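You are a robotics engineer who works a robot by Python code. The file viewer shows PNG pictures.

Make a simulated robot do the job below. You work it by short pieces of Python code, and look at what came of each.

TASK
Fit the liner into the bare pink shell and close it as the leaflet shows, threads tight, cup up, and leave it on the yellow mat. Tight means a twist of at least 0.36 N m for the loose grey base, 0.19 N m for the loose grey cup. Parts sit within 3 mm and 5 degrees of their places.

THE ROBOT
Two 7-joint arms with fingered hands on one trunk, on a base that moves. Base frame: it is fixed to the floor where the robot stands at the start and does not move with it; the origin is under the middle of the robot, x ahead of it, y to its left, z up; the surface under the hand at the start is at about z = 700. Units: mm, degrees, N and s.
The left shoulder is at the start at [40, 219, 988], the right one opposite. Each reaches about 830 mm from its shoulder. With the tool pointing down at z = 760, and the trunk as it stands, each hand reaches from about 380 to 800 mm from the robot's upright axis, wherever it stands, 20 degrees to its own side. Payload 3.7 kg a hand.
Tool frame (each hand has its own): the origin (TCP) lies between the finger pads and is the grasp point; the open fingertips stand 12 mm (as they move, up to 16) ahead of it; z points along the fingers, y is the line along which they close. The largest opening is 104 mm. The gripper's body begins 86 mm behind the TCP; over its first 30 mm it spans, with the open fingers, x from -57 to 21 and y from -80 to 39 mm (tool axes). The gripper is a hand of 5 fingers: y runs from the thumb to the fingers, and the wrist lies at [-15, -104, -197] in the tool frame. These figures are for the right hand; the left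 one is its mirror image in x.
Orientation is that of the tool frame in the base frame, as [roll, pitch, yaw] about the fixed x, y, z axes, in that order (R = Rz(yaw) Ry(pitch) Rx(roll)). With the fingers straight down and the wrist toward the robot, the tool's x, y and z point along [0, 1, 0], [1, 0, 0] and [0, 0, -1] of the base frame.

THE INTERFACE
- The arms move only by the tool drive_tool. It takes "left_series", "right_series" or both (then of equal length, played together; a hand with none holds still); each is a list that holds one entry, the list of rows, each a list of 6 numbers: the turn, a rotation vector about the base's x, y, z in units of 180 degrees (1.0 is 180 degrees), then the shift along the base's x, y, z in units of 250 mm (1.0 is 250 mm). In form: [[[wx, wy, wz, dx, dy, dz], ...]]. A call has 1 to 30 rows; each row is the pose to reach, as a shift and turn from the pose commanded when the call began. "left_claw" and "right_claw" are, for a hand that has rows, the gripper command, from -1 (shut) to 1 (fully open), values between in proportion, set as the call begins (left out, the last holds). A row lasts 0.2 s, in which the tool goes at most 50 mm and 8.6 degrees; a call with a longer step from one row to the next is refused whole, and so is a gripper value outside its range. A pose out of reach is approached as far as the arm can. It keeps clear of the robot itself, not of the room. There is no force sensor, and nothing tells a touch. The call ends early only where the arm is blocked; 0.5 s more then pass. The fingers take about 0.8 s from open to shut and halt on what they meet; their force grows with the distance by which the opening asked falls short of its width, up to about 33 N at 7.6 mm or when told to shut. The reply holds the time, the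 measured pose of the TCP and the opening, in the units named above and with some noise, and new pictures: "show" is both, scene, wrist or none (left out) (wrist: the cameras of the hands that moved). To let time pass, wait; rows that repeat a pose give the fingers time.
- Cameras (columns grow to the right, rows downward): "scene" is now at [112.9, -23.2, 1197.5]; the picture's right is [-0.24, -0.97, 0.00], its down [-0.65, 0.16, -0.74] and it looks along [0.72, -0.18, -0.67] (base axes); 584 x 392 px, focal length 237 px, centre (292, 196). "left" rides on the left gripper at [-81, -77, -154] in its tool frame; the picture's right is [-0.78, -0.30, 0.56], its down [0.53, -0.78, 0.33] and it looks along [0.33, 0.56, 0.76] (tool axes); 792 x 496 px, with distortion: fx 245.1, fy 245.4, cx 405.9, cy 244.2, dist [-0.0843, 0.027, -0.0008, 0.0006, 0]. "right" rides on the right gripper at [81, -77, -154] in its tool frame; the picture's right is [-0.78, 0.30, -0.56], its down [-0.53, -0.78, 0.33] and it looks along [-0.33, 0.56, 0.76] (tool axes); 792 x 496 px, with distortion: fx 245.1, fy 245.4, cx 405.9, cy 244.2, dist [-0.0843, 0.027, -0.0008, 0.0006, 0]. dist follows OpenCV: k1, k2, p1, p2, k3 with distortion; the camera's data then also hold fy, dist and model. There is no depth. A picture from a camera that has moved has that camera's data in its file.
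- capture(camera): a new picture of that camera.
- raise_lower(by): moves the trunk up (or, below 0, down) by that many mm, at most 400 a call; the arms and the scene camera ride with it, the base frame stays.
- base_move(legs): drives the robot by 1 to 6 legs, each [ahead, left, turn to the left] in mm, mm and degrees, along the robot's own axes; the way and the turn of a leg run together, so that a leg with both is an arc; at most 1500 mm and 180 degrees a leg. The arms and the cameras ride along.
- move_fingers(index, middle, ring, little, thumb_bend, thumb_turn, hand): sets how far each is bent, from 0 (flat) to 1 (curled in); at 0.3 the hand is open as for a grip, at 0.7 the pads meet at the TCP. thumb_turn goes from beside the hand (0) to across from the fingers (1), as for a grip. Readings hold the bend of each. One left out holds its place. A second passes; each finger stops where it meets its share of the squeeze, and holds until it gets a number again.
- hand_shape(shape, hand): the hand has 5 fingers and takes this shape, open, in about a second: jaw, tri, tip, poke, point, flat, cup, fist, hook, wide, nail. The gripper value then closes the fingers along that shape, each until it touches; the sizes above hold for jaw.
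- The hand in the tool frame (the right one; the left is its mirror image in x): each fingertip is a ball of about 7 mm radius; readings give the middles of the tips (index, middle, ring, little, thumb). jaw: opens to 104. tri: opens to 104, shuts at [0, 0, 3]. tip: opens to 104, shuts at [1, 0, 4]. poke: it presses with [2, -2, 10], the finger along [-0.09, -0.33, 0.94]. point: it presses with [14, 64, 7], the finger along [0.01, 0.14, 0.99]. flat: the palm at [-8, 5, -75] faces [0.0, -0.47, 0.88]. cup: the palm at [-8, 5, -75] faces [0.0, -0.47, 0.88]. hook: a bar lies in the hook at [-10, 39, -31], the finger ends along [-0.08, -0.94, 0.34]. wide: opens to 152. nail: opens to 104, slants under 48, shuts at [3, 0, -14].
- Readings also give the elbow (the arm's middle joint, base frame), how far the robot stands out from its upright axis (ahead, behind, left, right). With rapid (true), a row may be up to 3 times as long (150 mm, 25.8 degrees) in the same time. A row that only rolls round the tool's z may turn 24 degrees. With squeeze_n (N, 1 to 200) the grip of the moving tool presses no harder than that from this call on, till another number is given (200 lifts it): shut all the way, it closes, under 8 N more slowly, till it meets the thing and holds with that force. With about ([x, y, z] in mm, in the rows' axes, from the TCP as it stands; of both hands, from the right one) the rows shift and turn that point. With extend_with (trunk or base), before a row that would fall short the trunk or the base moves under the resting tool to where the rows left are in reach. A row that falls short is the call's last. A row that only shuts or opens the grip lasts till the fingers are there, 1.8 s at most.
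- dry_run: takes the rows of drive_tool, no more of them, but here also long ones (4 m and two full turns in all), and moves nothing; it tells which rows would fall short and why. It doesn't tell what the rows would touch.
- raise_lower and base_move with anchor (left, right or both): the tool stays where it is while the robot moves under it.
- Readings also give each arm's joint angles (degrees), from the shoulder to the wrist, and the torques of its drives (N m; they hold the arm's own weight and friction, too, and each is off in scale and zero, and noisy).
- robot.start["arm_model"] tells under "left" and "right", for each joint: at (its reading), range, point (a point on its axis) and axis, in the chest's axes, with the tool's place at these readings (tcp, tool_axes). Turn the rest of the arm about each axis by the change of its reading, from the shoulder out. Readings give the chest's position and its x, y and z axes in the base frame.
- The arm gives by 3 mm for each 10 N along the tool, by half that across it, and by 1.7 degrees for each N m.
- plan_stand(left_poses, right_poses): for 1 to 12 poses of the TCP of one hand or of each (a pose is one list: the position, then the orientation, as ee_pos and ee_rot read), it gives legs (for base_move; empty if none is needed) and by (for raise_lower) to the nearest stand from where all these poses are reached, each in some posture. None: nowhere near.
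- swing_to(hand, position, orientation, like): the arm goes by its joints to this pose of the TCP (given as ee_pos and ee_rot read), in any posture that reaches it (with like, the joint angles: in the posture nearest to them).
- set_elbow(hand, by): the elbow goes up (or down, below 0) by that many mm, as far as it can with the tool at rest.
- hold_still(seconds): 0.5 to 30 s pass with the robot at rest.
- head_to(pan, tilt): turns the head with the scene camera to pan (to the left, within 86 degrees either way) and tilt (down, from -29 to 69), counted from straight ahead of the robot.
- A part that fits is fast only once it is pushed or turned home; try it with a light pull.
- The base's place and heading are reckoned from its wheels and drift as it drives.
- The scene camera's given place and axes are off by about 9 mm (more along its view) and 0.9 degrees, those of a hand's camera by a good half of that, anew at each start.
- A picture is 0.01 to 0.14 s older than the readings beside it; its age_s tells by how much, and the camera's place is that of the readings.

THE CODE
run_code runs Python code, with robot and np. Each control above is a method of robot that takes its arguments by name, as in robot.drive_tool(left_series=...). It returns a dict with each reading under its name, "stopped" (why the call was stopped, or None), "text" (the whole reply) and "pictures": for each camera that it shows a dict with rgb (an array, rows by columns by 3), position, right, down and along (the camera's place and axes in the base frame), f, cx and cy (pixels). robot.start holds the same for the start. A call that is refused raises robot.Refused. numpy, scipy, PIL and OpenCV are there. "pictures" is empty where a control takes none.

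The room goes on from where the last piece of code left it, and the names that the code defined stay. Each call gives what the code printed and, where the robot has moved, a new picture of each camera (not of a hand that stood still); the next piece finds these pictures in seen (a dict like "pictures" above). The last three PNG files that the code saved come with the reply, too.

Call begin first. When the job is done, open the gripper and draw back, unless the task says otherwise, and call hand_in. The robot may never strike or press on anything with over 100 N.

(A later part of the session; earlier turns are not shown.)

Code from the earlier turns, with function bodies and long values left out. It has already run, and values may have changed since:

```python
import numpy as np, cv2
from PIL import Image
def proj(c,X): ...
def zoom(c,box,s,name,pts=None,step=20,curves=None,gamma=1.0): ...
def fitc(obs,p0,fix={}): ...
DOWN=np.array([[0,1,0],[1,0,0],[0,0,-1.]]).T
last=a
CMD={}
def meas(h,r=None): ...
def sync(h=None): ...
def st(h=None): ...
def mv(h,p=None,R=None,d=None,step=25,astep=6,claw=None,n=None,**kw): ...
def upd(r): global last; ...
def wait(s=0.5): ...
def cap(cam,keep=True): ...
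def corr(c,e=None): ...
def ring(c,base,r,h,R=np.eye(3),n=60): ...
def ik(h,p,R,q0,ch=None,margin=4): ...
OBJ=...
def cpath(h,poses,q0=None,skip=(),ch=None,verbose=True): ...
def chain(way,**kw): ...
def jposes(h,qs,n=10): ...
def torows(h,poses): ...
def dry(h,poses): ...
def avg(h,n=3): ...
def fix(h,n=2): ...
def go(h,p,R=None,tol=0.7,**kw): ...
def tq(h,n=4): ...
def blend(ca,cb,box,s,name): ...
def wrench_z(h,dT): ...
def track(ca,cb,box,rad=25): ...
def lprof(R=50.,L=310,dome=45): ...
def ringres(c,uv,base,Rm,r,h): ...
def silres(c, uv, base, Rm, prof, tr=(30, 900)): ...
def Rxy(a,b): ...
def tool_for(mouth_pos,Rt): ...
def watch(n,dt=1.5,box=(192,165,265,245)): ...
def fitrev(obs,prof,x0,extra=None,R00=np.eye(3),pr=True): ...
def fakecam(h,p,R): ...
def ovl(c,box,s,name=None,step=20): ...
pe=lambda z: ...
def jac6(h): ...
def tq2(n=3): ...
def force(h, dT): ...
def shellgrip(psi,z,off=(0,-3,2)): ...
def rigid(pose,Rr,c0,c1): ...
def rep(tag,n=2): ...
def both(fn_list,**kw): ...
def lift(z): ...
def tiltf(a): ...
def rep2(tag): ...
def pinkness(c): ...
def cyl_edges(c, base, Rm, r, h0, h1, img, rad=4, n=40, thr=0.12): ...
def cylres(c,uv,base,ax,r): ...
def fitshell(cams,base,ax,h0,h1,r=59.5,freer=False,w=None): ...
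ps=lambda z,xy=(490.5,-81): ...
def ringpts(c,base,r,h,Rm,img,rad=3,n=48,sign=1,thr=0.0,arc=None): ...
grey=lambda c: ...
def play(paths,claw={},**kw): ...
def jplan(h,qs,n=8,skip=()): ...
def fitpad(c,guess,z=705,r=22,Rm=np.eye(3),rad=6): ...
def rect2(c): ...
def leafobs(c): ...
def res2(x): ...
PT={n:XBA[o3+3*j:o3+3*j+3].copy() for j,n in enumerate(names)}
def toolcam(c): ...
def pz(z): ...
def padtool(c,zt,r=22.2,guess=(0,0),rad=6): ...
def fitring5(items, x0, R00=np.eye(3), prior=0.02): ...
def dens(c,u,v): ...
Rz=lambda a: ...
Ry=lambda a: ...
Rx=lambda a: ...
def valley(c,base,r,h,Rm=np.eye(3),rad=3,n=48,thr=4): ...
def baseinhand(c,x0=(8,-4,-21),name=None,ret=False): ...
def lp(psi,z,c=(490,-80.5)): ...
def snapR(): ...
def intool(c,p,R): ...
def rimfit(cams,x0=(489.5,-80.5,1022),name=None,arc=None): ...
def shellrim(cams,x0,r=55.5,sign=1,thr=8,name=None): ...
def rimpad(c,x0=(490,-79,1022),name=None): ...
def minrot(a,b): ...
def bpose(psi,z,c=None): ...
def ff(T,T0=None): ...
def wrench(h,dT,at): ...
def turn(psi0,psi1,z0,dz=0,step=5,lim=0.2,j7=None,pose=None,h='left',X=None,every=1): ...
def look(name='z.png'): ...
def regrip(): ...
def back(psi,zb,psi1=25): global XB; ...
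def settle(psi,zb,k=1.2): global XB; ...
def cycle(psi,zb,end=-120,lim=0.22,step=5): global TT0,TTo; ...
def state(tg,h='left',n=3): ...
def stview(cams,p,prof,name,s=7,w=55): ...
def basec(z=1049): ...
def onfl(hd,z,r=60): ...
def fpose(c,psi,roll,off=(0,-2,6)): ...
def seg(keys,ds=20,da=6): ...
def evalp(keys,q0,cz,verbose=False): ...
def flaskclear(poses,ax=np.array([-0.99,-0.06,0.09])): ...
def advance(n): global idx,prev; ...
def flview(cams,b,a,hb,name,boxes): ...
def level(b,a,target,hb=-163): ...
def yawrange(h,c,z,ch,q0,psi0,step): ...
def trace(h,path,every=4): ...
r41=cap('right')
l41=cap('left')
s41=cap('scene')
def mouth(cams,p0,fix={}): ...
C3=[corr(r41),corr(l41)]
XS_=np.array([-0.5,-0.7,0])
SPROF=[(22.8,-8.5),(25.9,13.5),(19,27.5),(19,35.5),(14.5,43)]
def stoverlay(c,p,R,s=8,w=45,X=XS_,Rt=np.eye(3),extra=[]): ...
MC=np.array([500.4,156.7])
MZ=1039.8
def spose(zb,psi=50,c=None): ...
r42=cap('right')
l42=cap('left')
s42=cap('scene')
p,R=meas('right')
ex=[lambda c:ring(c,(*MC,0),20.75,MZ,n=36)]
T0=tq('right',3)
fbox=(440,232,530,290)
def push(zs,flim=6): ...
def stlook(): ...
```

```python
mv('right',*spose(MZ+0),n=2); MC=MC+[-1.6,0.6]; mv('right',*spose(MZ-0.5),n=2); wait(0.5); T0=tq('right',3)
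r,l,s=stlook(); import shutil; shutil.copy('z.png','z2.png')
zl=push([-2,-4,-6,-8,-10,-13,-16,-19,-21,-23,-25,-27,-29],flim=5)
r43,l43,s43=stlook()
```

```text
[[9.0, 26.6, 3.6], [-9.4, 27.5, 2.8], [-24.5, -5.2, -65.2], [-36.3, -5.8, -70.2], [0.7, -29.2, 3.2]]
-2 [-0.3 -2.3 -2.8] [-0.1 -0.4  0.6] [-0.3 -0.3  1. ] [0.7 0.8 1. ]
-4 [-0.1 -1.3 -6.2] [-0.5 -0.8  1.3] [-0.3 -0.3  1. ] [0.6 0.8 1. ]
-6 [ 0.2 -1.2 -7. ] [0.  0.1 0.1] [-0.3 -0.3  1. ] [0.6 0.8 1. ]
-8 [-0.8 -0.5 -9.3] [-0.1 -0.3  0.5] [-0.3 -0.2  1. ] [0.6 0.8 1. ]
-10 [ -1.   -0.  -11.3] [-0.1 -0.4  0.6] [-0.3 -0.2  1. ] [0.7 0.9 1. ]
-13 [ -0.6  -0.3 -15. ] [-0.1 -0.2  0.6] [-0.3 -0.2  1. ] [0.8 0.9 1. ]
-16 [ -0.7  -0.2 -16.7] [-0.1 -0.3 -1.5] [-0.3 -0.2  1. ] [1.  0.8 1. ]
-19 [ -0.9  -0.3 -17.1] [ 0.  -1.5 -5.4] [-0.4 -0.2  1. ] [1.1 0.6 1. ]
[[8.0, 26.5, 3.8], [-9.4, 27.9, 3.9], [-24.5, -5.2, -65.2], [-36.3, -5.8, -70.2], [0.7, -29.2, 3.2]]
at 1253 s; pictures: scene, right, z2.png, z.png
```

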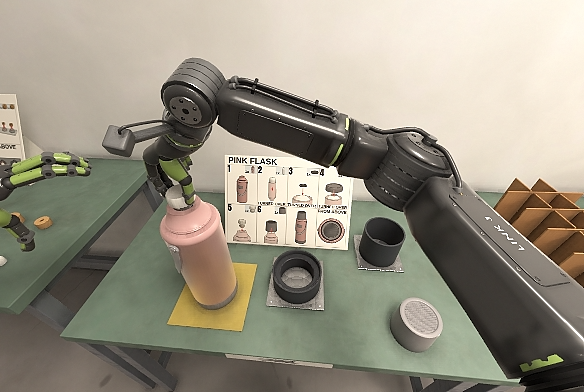

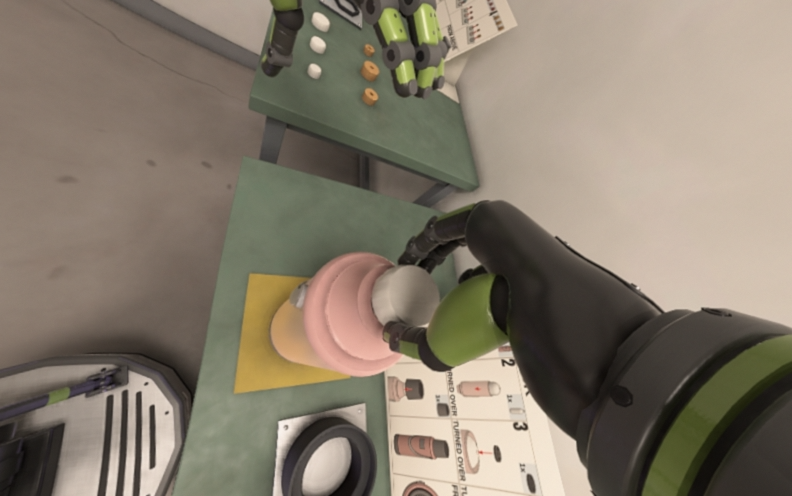

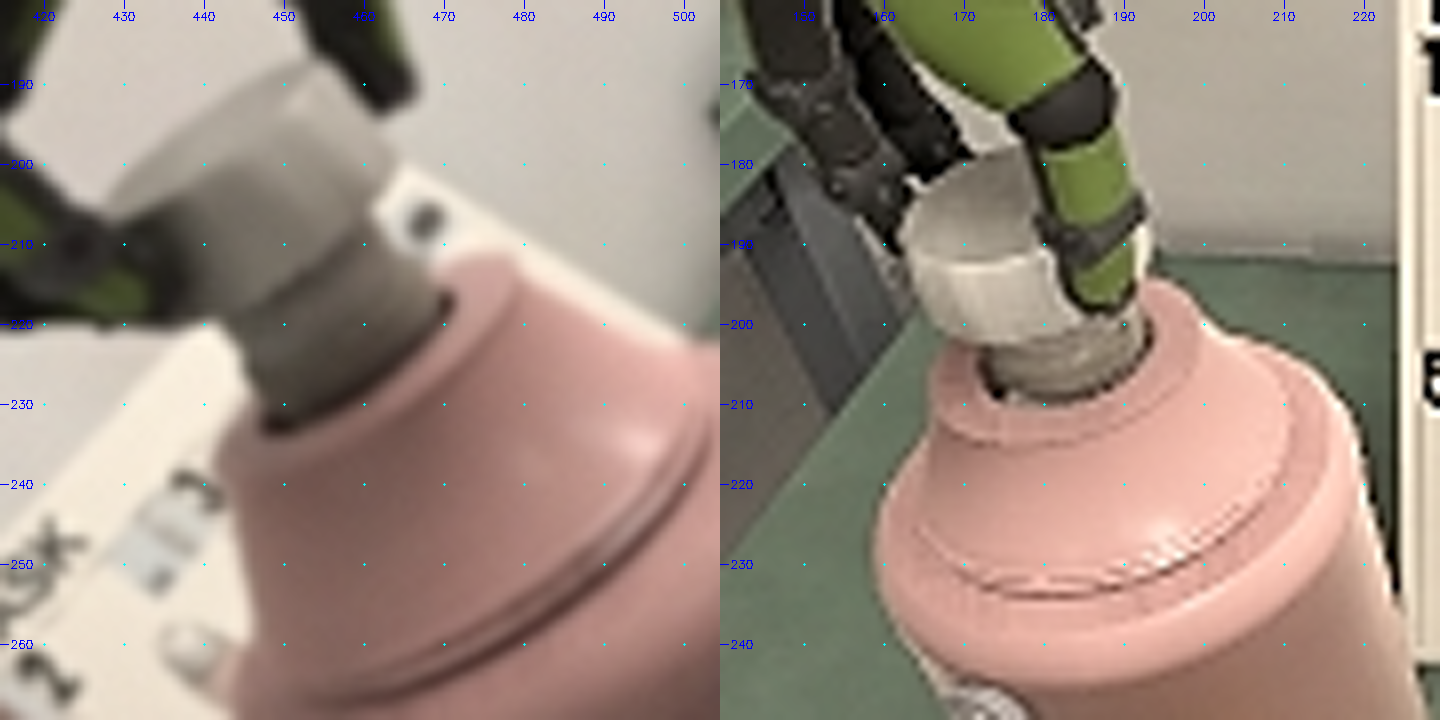

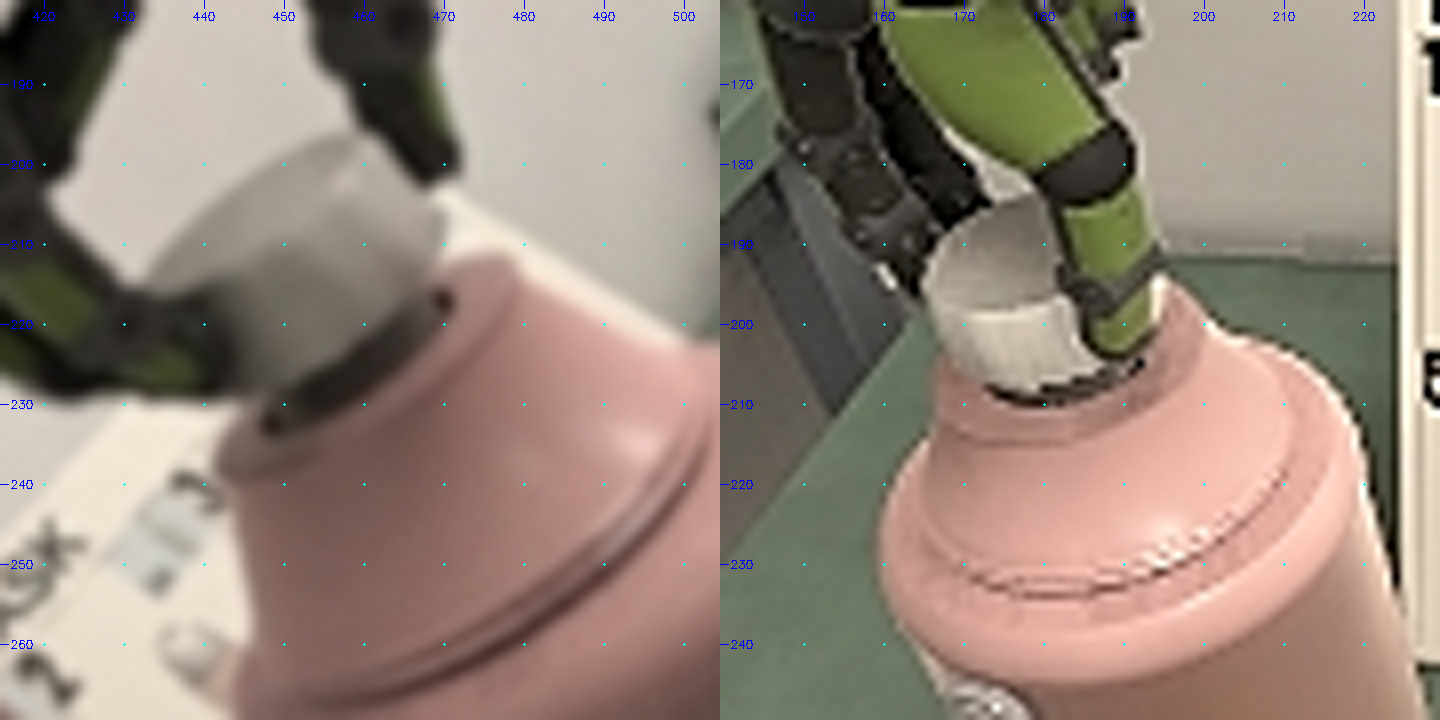

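```python
zl=push([-20.5,-22,-23.5,-25,-26.5,-28],flim=15)
r44,l44,s44=stlook()
```

```text
-20.5 [  0.2   0.4 -17.5] [-0.  -1.8 -7. ] [-0.4 -0.2  1. ] [1.1 0.5 1. ]
-22 [  0.2   0.6 -17.8] [ 0.4 -2.3 -9.5] [-0.5 -0.1  1. ] [1.3 0.4 1. ]
-23.5 [ -0.1  -0.8 -16.7] [  0.4  -2.2 -11.3] [-0.5 -0.1  1. ] [1.4 0.4 1. ]
WARNING right off by 8.0 0.5 []
-25 [ -0.3  -0.4 -17.1] [  1.1  -1.8 -12.5] [-0.7  0.1  1. ] [1.3 0.2 1. ]
-26.5 [  0.2   0.4 -27.4] [-0.4  0.2  0.2] [-0.4  0.1  1. ] [0.7 0.8 1. ]
-28 [  1.9  -0.5 -27.9] [-0.2 -0.7 -1.5] [-0.6  0.   0.9] [0.8 1.  1. ]
[[8.6, 26.4, 3.5], [-9.4, 27.9, 3.9], [-24.5, -5.2, -65.2], [-36.3, -5.8, -70.2], [0.8, -29.1, 2.8]]
at 1262 s; pictures: scene, right, z.png
```

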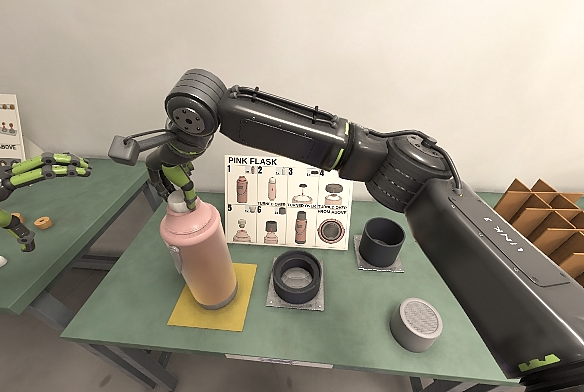

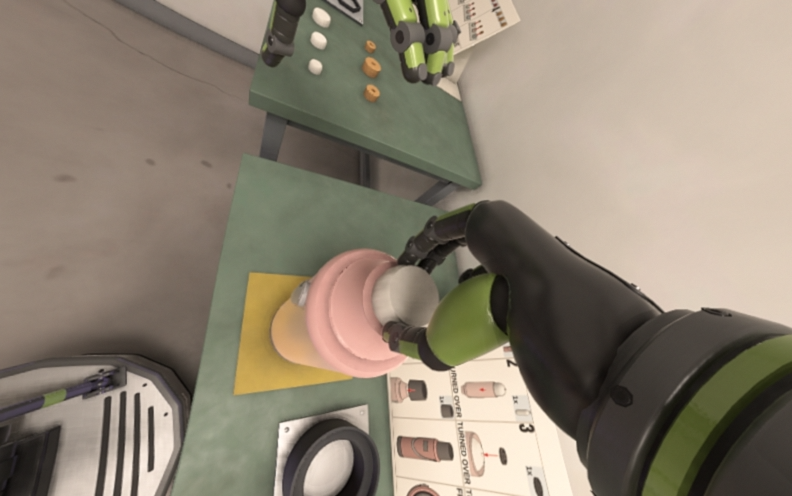

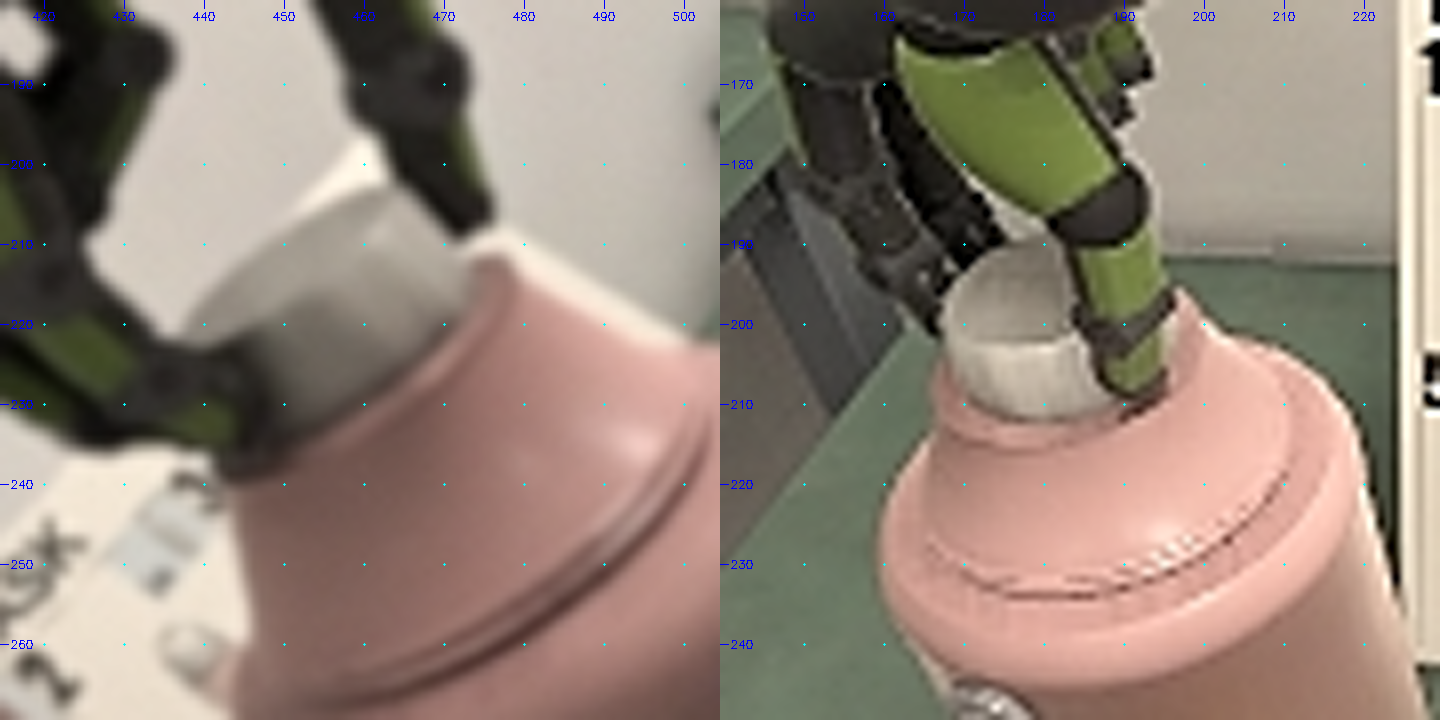

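```python
zl=push([-29.5,-31,-32.5,-34,-35.5,-37],flim=15)
r45,l45,s45=stlook(); shutil.copy('z.png','z2.png')
print('pull')
for z in (-31,-28.5,-27.5,-26.5,-25.5,-24.5):
    mv('right',*spose(MZ+z),n=1); T=tq('right',2); f=force('right',T-T0); p,R=meas('right'); b=p+R@np.array([-0.5,-0.7,43.5]); l=cap('left',keep=False)
    print(z,np.round(b-[*MC,MZ],1),np.round(f,1),np.round(track(l42,l,fbox,6),1),np.round(track(l45,l,(446,206,468,228),6),1))
    if f[2]>3.5: break
r46,l46,s46=stlook()
```

```text
-29.5 [  1.9  -0.3 -28. ] [-0.1 -0.2 -5.2] [-0.7  0.1  0.9] [1.  1.1 1. ]
-31 [  1.8  -0.5 -28.1] [-0.3 -1.3 -6.9] [-0.7  0.   0.9] [1.1 1.  1. ]
-32.5 [  1.7  -0.4 -28.2] [-0.4 -1.7 -8.1] [-0.7  0.1  0.9] [1.2 1.  1. ]
-34 [  1.6  -0.1 -28.3] [-0.4 -1.  -9.8] [-0.7  0.2  0.9] [1.3 1.1 1. ]
-35.5 [  1.7  -0.3 -28.4] [ -0.6  -1.6 -11.4] [-0.7  0.1  0.9] [1.3 1.  1. ]
WARNING right off by 8.8 0.6 []
-37 [  0.6  -1.6 -28.4] [ -0.8  -2.7 -14. ] [-0.7  0.2  0.9] [1.4 0.9 1. ]
[[8.6, 26.4, 3.5], [-9.4, 27.9, 3.9], [-24.5, -5.2, -65.2], [-36.3, -5.8, -70.2], [-0.3, -28.9, 3.1]]
pull
-31 [  0.7  -1.5 -28. ] [-0.6 -1.1 -6.8] [-0.6  0.1  0.9] [-0.1 -0.   1. ]
-28.5 [  0.9   0.8 -28.9] [-0.5 -0.5 -2.1] [-0.5 -0.   0.9] [-0.1 -0.1  1. ]
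-27.5 [  0.9   0.5 -28.9] [-0.7 -1.7 -2.1] [-0.4 -0.   0.9] [-0.  -0.2  1. ]
-26.5 [  0.8   0.8 -28.8] [-0.2 -0.5 -0.2] [-0.5  0.   0.9] [-0.1 -0.2  1. ]
-25.5 [  0.5   0.8 -28.5] [-0.1  0.3  1.8] [-0.3 -0.1  1. ] [-0.  -0.3  1. ]
-24.5 [  0.6  -0.8 -26.7] [-0.2 -0.2  4.6] [-0.2 -0.3  1. ] [-0.1 -0.5  1. ]
[[8.6, 26.4, 3.5], [-9.4, 27.9, 3.9], [-24.5, -5.2, -65.2], [-36.3, -5.8, -70.2], [0.4, -29.4, 3.1]]
at 1280 s; pictures: scene, z2.png, z.png
```

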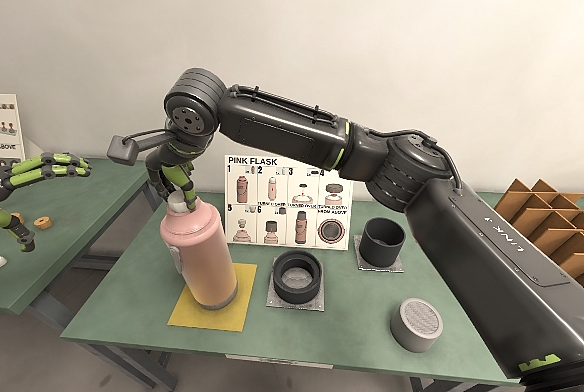

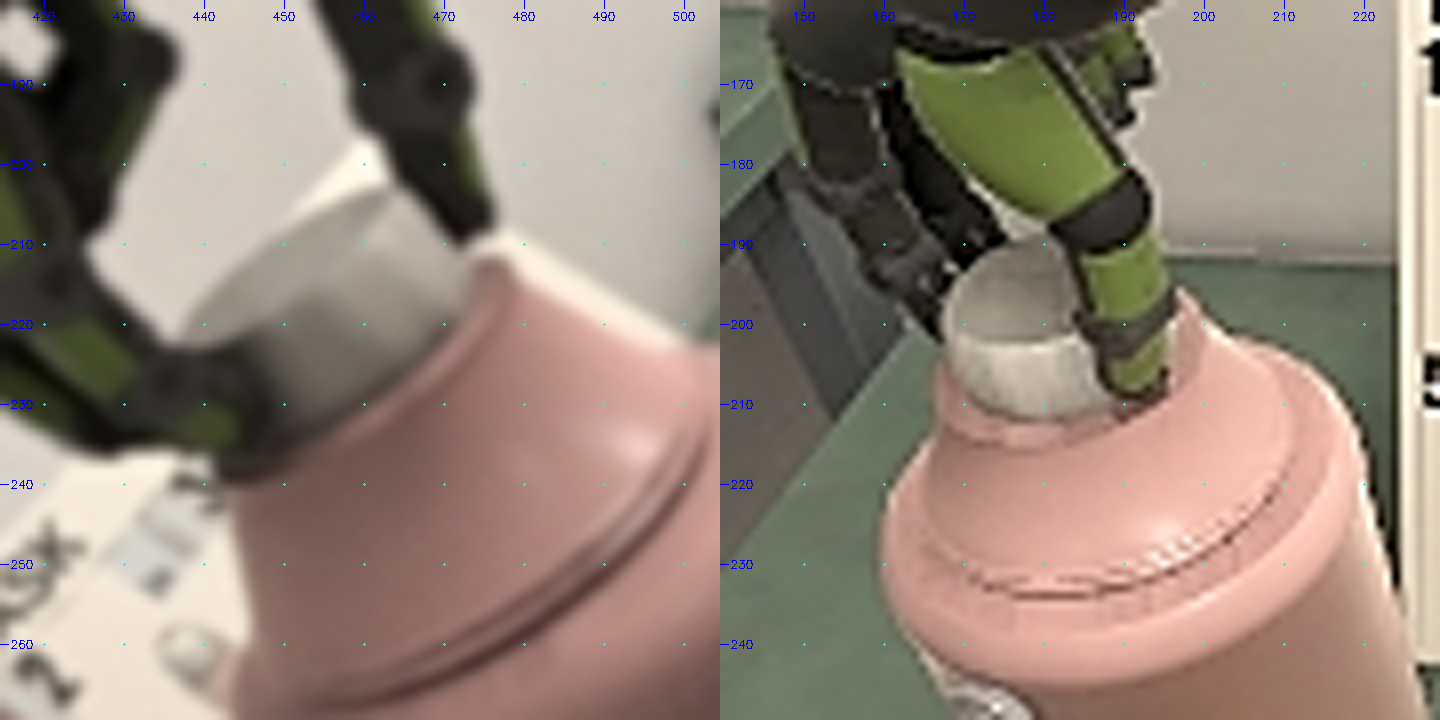

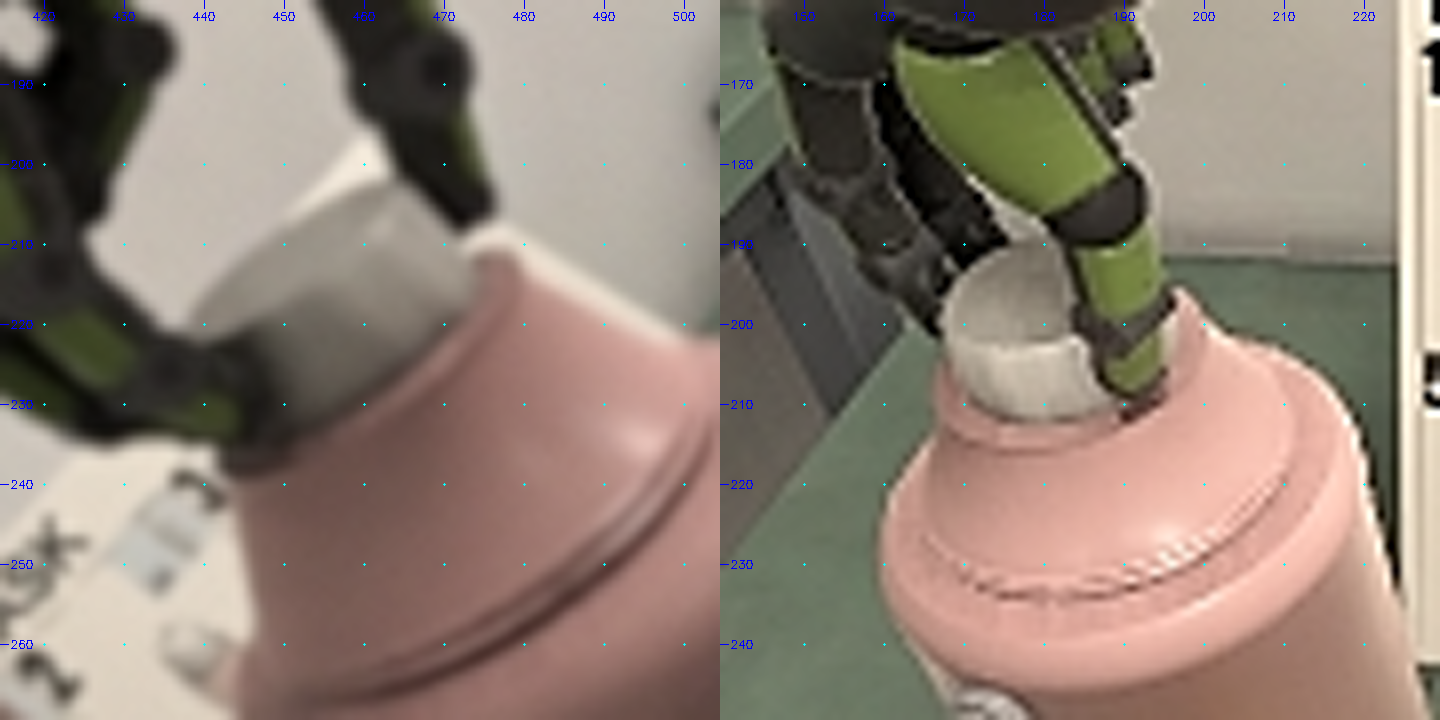

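```python
mv('right',*spose(MZ-33),n=3); wait(0.5); mv('right',*spose(MZ-27.5),n=3)
mv('right',n=1,claw=0.6); wait(0.5); fix('right',1); mv('right',d=[0,0,45],step=8); wait(0.5)
r47,l47,s47=stlook()
c=corr(r47); u=proj(c,[*MC,1050])[0]; zoom(c,(u[0]-90,u[1]-90,u[0]+90,u[1]+90),5,'z2.png',curves=[ring(c,(*MC,0),22.8,MZ+22),ring(c,(*MC,0),32,MZ)])
OBJ['flask']=(499.5,156,62,700,1063); del OBJ['stopper']
```

```text
[[8.5, 49.0, 4.2], [-9.8, 48.9, 4.6], [-24.9, -7.5, -54.5], [-35.9, -7.0, -62.3], [-0.2, -49.7, 2.8]]
at 1287 s; pictures: scene, right, z.png, z2.png
```

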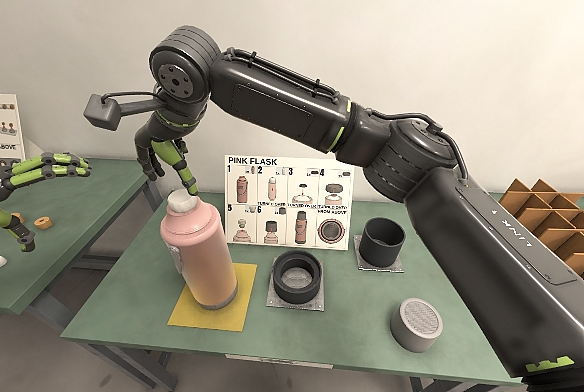

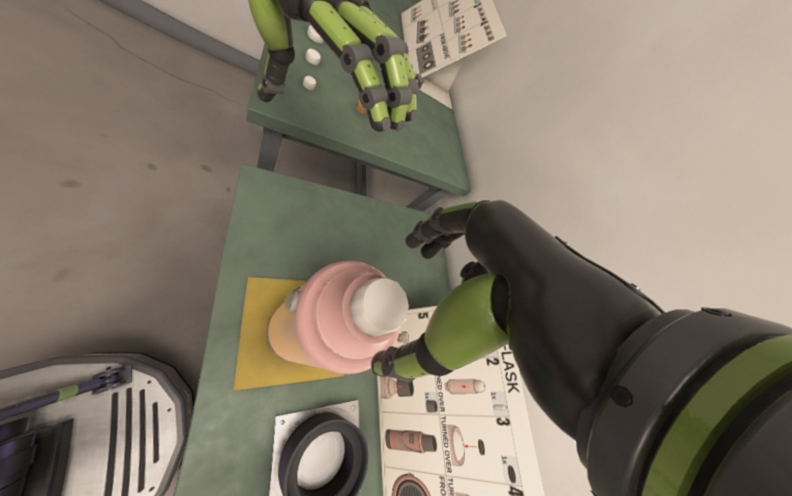

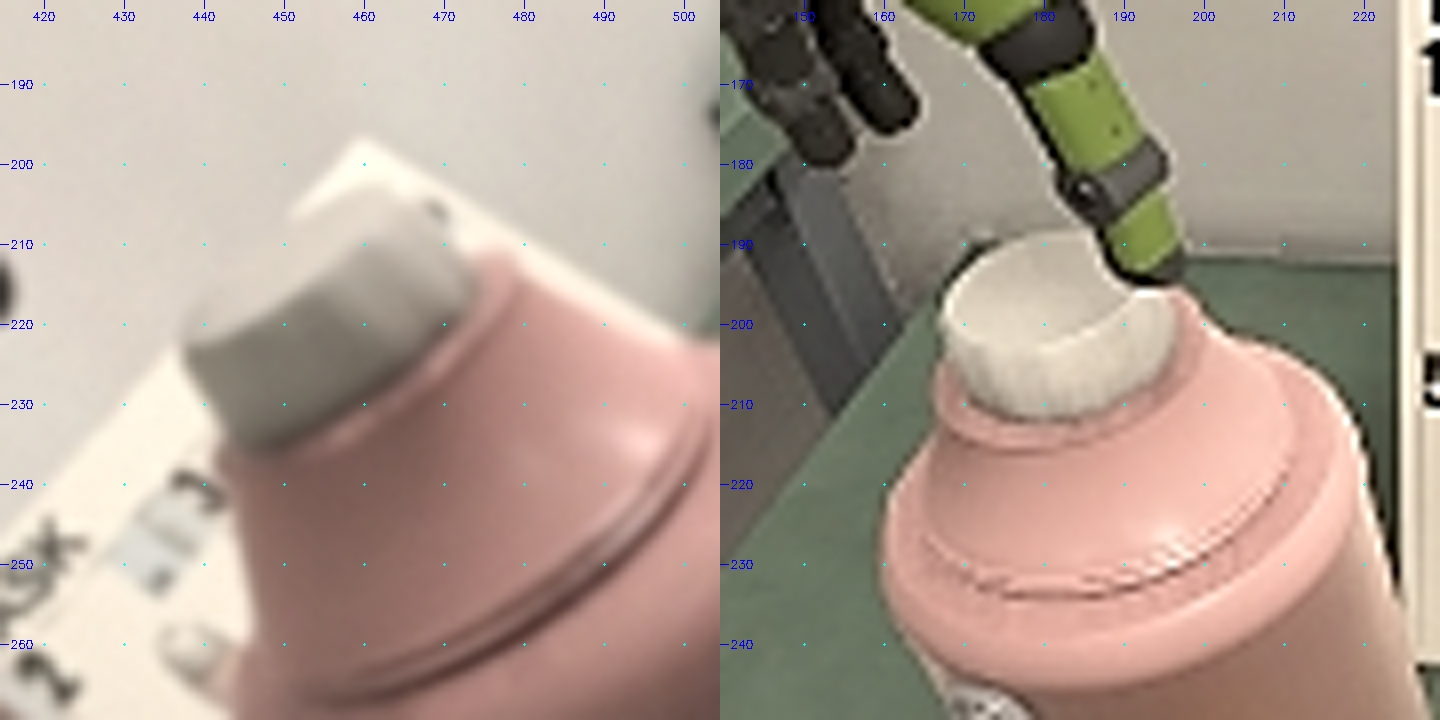

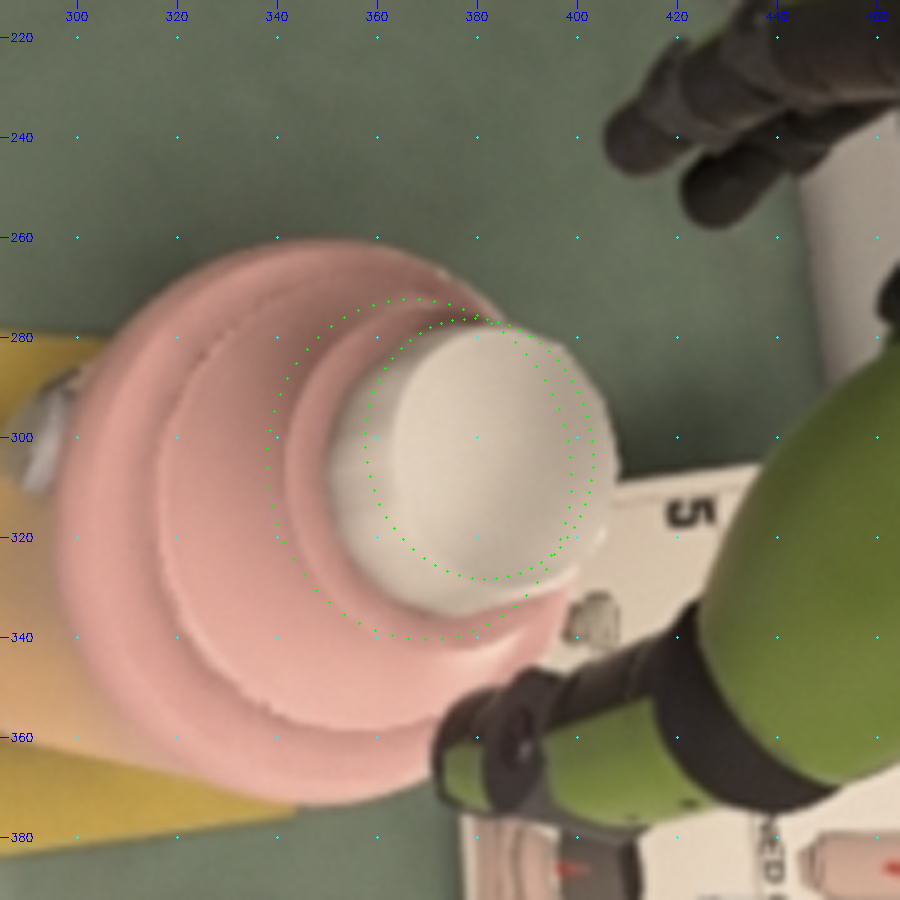

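```python
way=[CMD['right'],(CMD['right'][0]+[0,0,25],Rz(50)@DOWN),((440,-20,1110),Rz(30)@DOWN),((420,-250,1020),Rz(-10)@DOWN)]
cpath('right',chain(way)); play({'right':chain(way,step=22)}); st('right')
ch=(np.array([1.5,150,last['chest position'][2]]),np.eye(3))
for psi in (-60,-45,-30,-15,0): 
    q,e=ik('right',(308,-352,765),Rz(psi)@DOWN,[50,60,-70,115,40,-70,70],ch); print('cup',psi,np.round(q),round(e,3))
```

```text
right end q [ 87.  67. -70. 132.  65. -93.  71.] margin (12, 4) ikerr 0.0 {'flask': (50, 'fing')}
right pos [ 419.8 -248.6 1020.6] rpy [179.7  -0.2  79.9] w 84.2 err [-0.2  1.4  0.6] [ 0.14 -0.33 -0.1 ] 
   q [87.5, 66.5, -69.8, 132.8, 65.3, -93.6, 72.3] tq [10.39, 0.03, 4.48, -1.42, -0.52, 0.11, 0.0] bend [0.38, 0.38, 0.95, 0.96, 0.37, 0.98] elbow [186.1, -502.6, 1142.2]
cup -60 [ 31.  93. -74. 121.  26. -64. 118.] 0.0
cup -45 [ 31.  97. -77. 120.  20. -51. 110.] 0.0
cup -30 [ 32. 100. -80. 118.  14. -36. 102.] 0.001
cup -15 [ 36. 102. -85. 114.  13. -22.  90.] 0.0
cup 0 [ 35. 102. -85. 109.  28.  -8.  63.] 0.0
at 1292 s; pictures: scene, right
```

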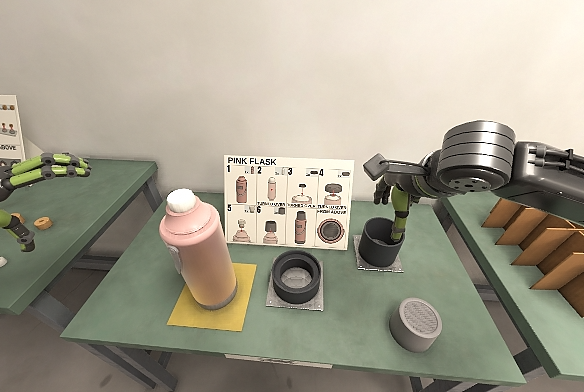

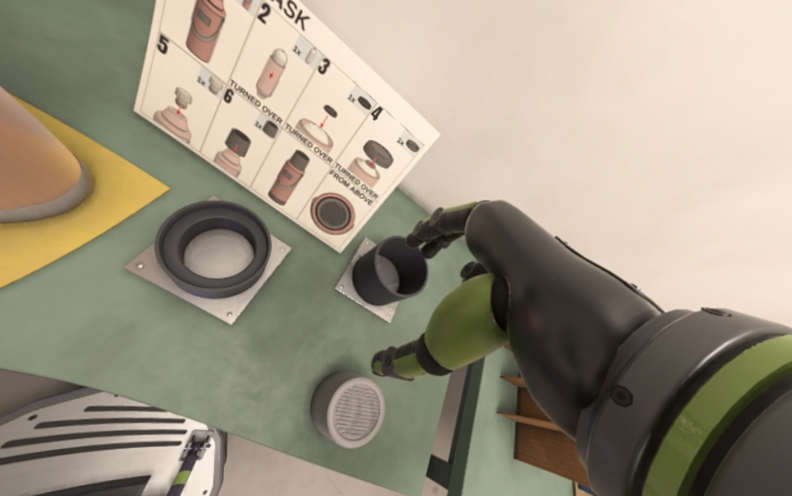

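```python
r48=cap('right')
r=upd(robot.head_to(pan=50,tilt=40)); c=r['pictures']['scene']; Image.fromarray(cv2.resize(c['rgb'],None,fx=2,fy=2,interpolation=cv2.INTER_CUBIC)).save('z.png')
r=upd(robot.head_to(pan=0,tilt=35))
```

```text
at 1295 s; pictures: scene, z.png
```

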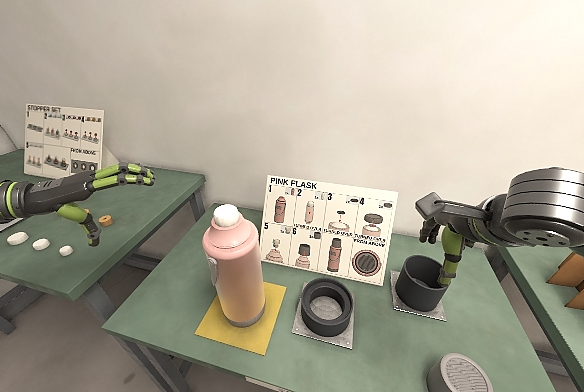

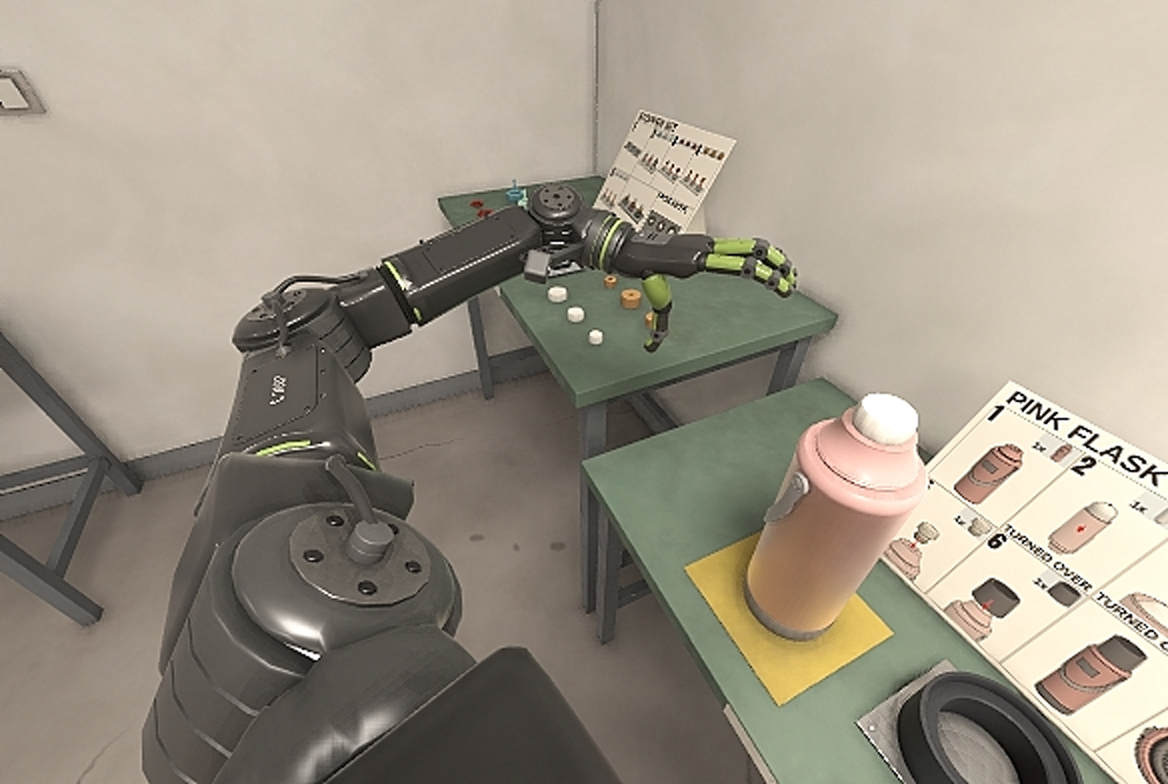

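```python
r=upd(robot.base_move(legs=[[0,150,0]])); print(r['stopped'],last['robot x, y, heading'],last['chest position']); sync(); wait(0.5); st()
l49=cap('left'); r49=cap('right'); s49=cap('scene')
b2,a2,E=fitshell([corr(r49),corr(l49),corr(s49)],(500,155,865.4),(0,0,1),-120,110,r=59.7)
c=corr(l49); zoom(c,(400,150,700,420),4,'z.png',pts=proj(c,[PT[k] for k in ('m1','m2','m3','m4','BL','TL')]),step=0)
upd(robot.hand_shape(shape='wide',hand='right'))
Rc=Rz(-35)@DOWN; way=[CMD['right'],((350,-300,920),Rc)]; cpath('right',chain(way+[((308,-352,850),Rc),((308,-352,765),Rc)]),skip=('cup',)); print(proj(fakecam('right',*way[-1]),[308,-352,783]))
```

```text
None [-0.9, 150.1, 0.6] [-0.2, 151.9, 1143.1]
left pos [ 467.3  483.1 1073.9] rpy [140.2   0.1  25.5] w 151.7 err [-0.5 -1.  -0.5] [ 0.22 -0.    0.2 ] 
   q [51.4, 78.7, -41.1, 87.7, 152.1, -64.0, -71.1] tq [8.58, 8.51, 7.12, 2.05, 0.93, 0.62, -0.06] bend [0.14, 0.16, 0.13, 0.0, 0.0, 1.0] elbow [104.5, 679.2, 1108.1]
right pos [ 420.5  -97.6 1021.3] rpy [179.8   0.   80. ] w 84.2 err [ 0.3 -0.9 -0.2] [ 0.1  -0.02  0.  ] 
   q [87.6, 66.4, -69.8, 132.7, 65.4, -93.8, 72.2] tq [9.81, 0.83, 4.33, -1.52, -0.47, 0.19, 0.05] bend [0.38, 0.38, 0.95, 0.96, 0.37, 0.98] elbow [186.2, -349.3, 1145.7]
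shell fit [499.94 152.93 865.38] [-0.02 -0.01  1.  ] r 59.7 [('right', 33, 0.24), ('left', 44, 1.59), ('scene', 37, 1.96)]
right end q [  66.  100. -110.  119.   19.  -43.   97.] margin (8, 4) ikerr 0.0 {'table': (63, 'thumb'), 'cup': (84, 'wrist')}
[[386.07 337.26]]
at 1299 s; pictures: scene, right, left, z.png
```

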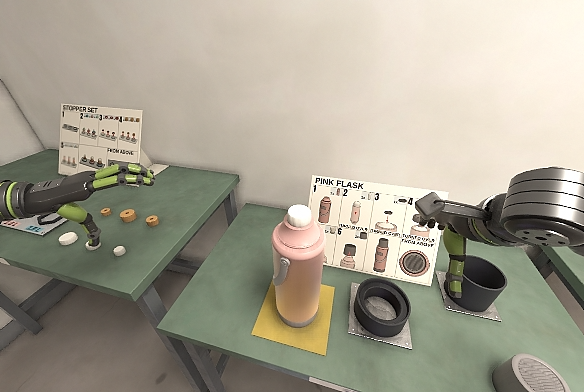

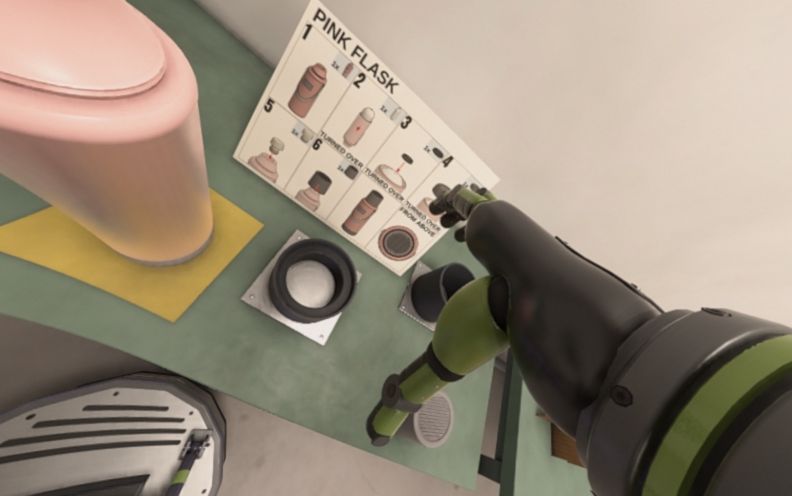

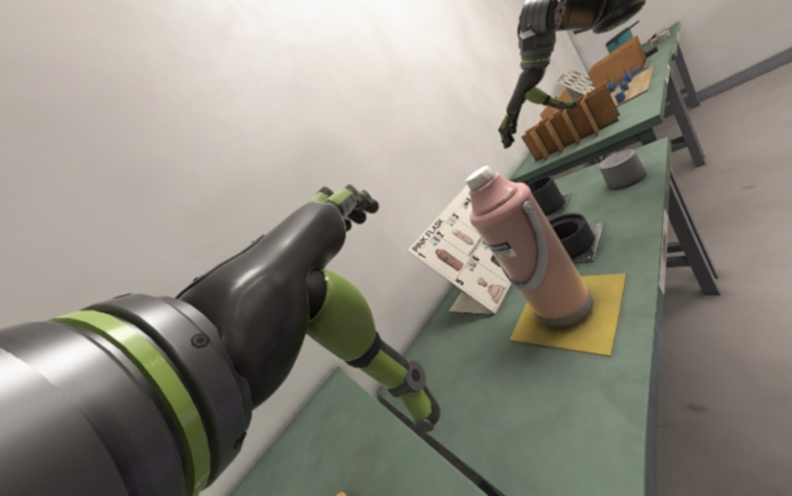

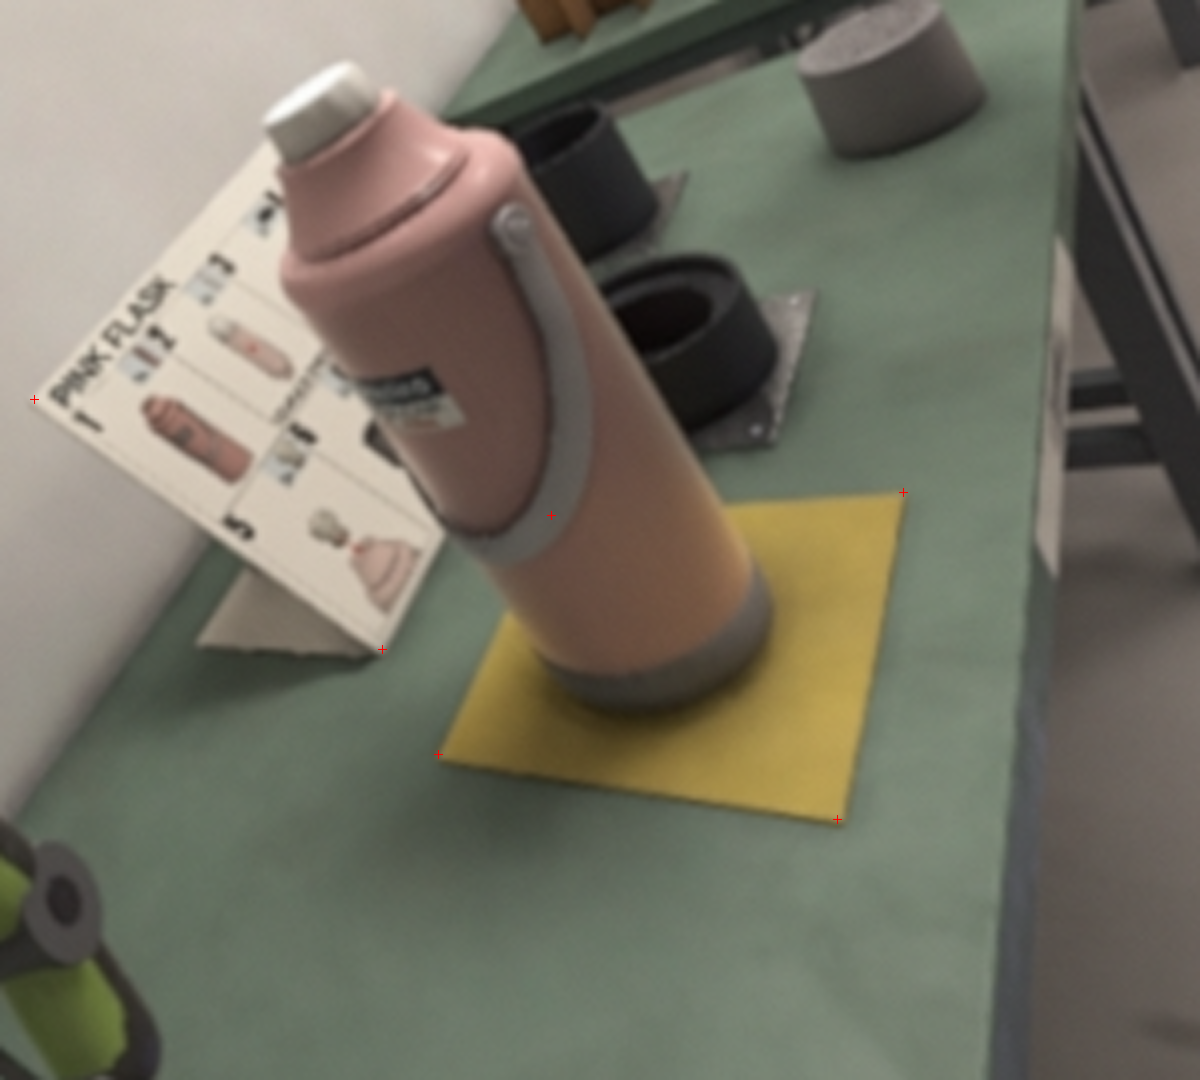

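```python
way=[CMD['right'],((440,-230,980),Rz(-25)@DOWN),((380,-310,890),Rc)]; cpath('right',chain(way)); play({'right':chain(way,step=20)}); wait(0.5); r50=cap('right')
way=[CMD['right'],((312,-350,840),Rc)]; cpath('right',chain(way)); play({'right':chain(way,step=15)}); wait(0.5); r51=cap('right'); st('right')
def cupview(cams,p,prof,name,s=5,w=80):
    ims=[]
    for c in cams:
        c=corr(c); u=proj(c,[p[0],p[1],760])[0]
        im=zoom(c,(u[0]-w,u[1]-w,u[0]+w,u[1]+w),s,None,curves=[ring(c,(p[0],p[1],0),r_,h_,n=60) for r_,h_ in prof],step=20)
        o=np.zeros((2*w*s,2*w*s,3),np.uint8); o[:min(im.shape[0],2*w*s),:min(im.shape[1],2*w*s)]=im[:2*w*s,:2*w*s]; ims.append(o)
    Image.fromarray(np.hstack(ims)).save(name)
cupview([r50,r51],(308,-352),[(46,783),(51.5,701.7)],'z.png')
```

```text
right end q [ 70.  97. -83. 125.  47. -65.  77.] margin (13, 4) ikerr 0.0 {'lholder': (91, 'fing')}
right end q [ 61. 108. -92. 126.  36. -47.  83.] margin (18, 4) ikerr 0.0 {'cup': (57, 'thumb'), 'lholder': (90, 'fing')}
right pos [ 311.1 -349.6  838.9] rpy [-179.9   -0.2   55. ] w 152.0 err [-0.9  0.4 -1.1] [ 0.22 -0.03  0.  ] 
   q [63.3, 108.4, -93.7, 126.4, 36.3, -47.5, 81.6] tq [2.51, 6.92, 4.31, 0.51, -0.38, 0.09, -0.07] bend [0.14, 0.16, 0.13, 0.0, 0.0, 1.0] elbow [-27.2, -374.7, 1181.2]
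at 1305 s; pictures: scene, right, z.png
```

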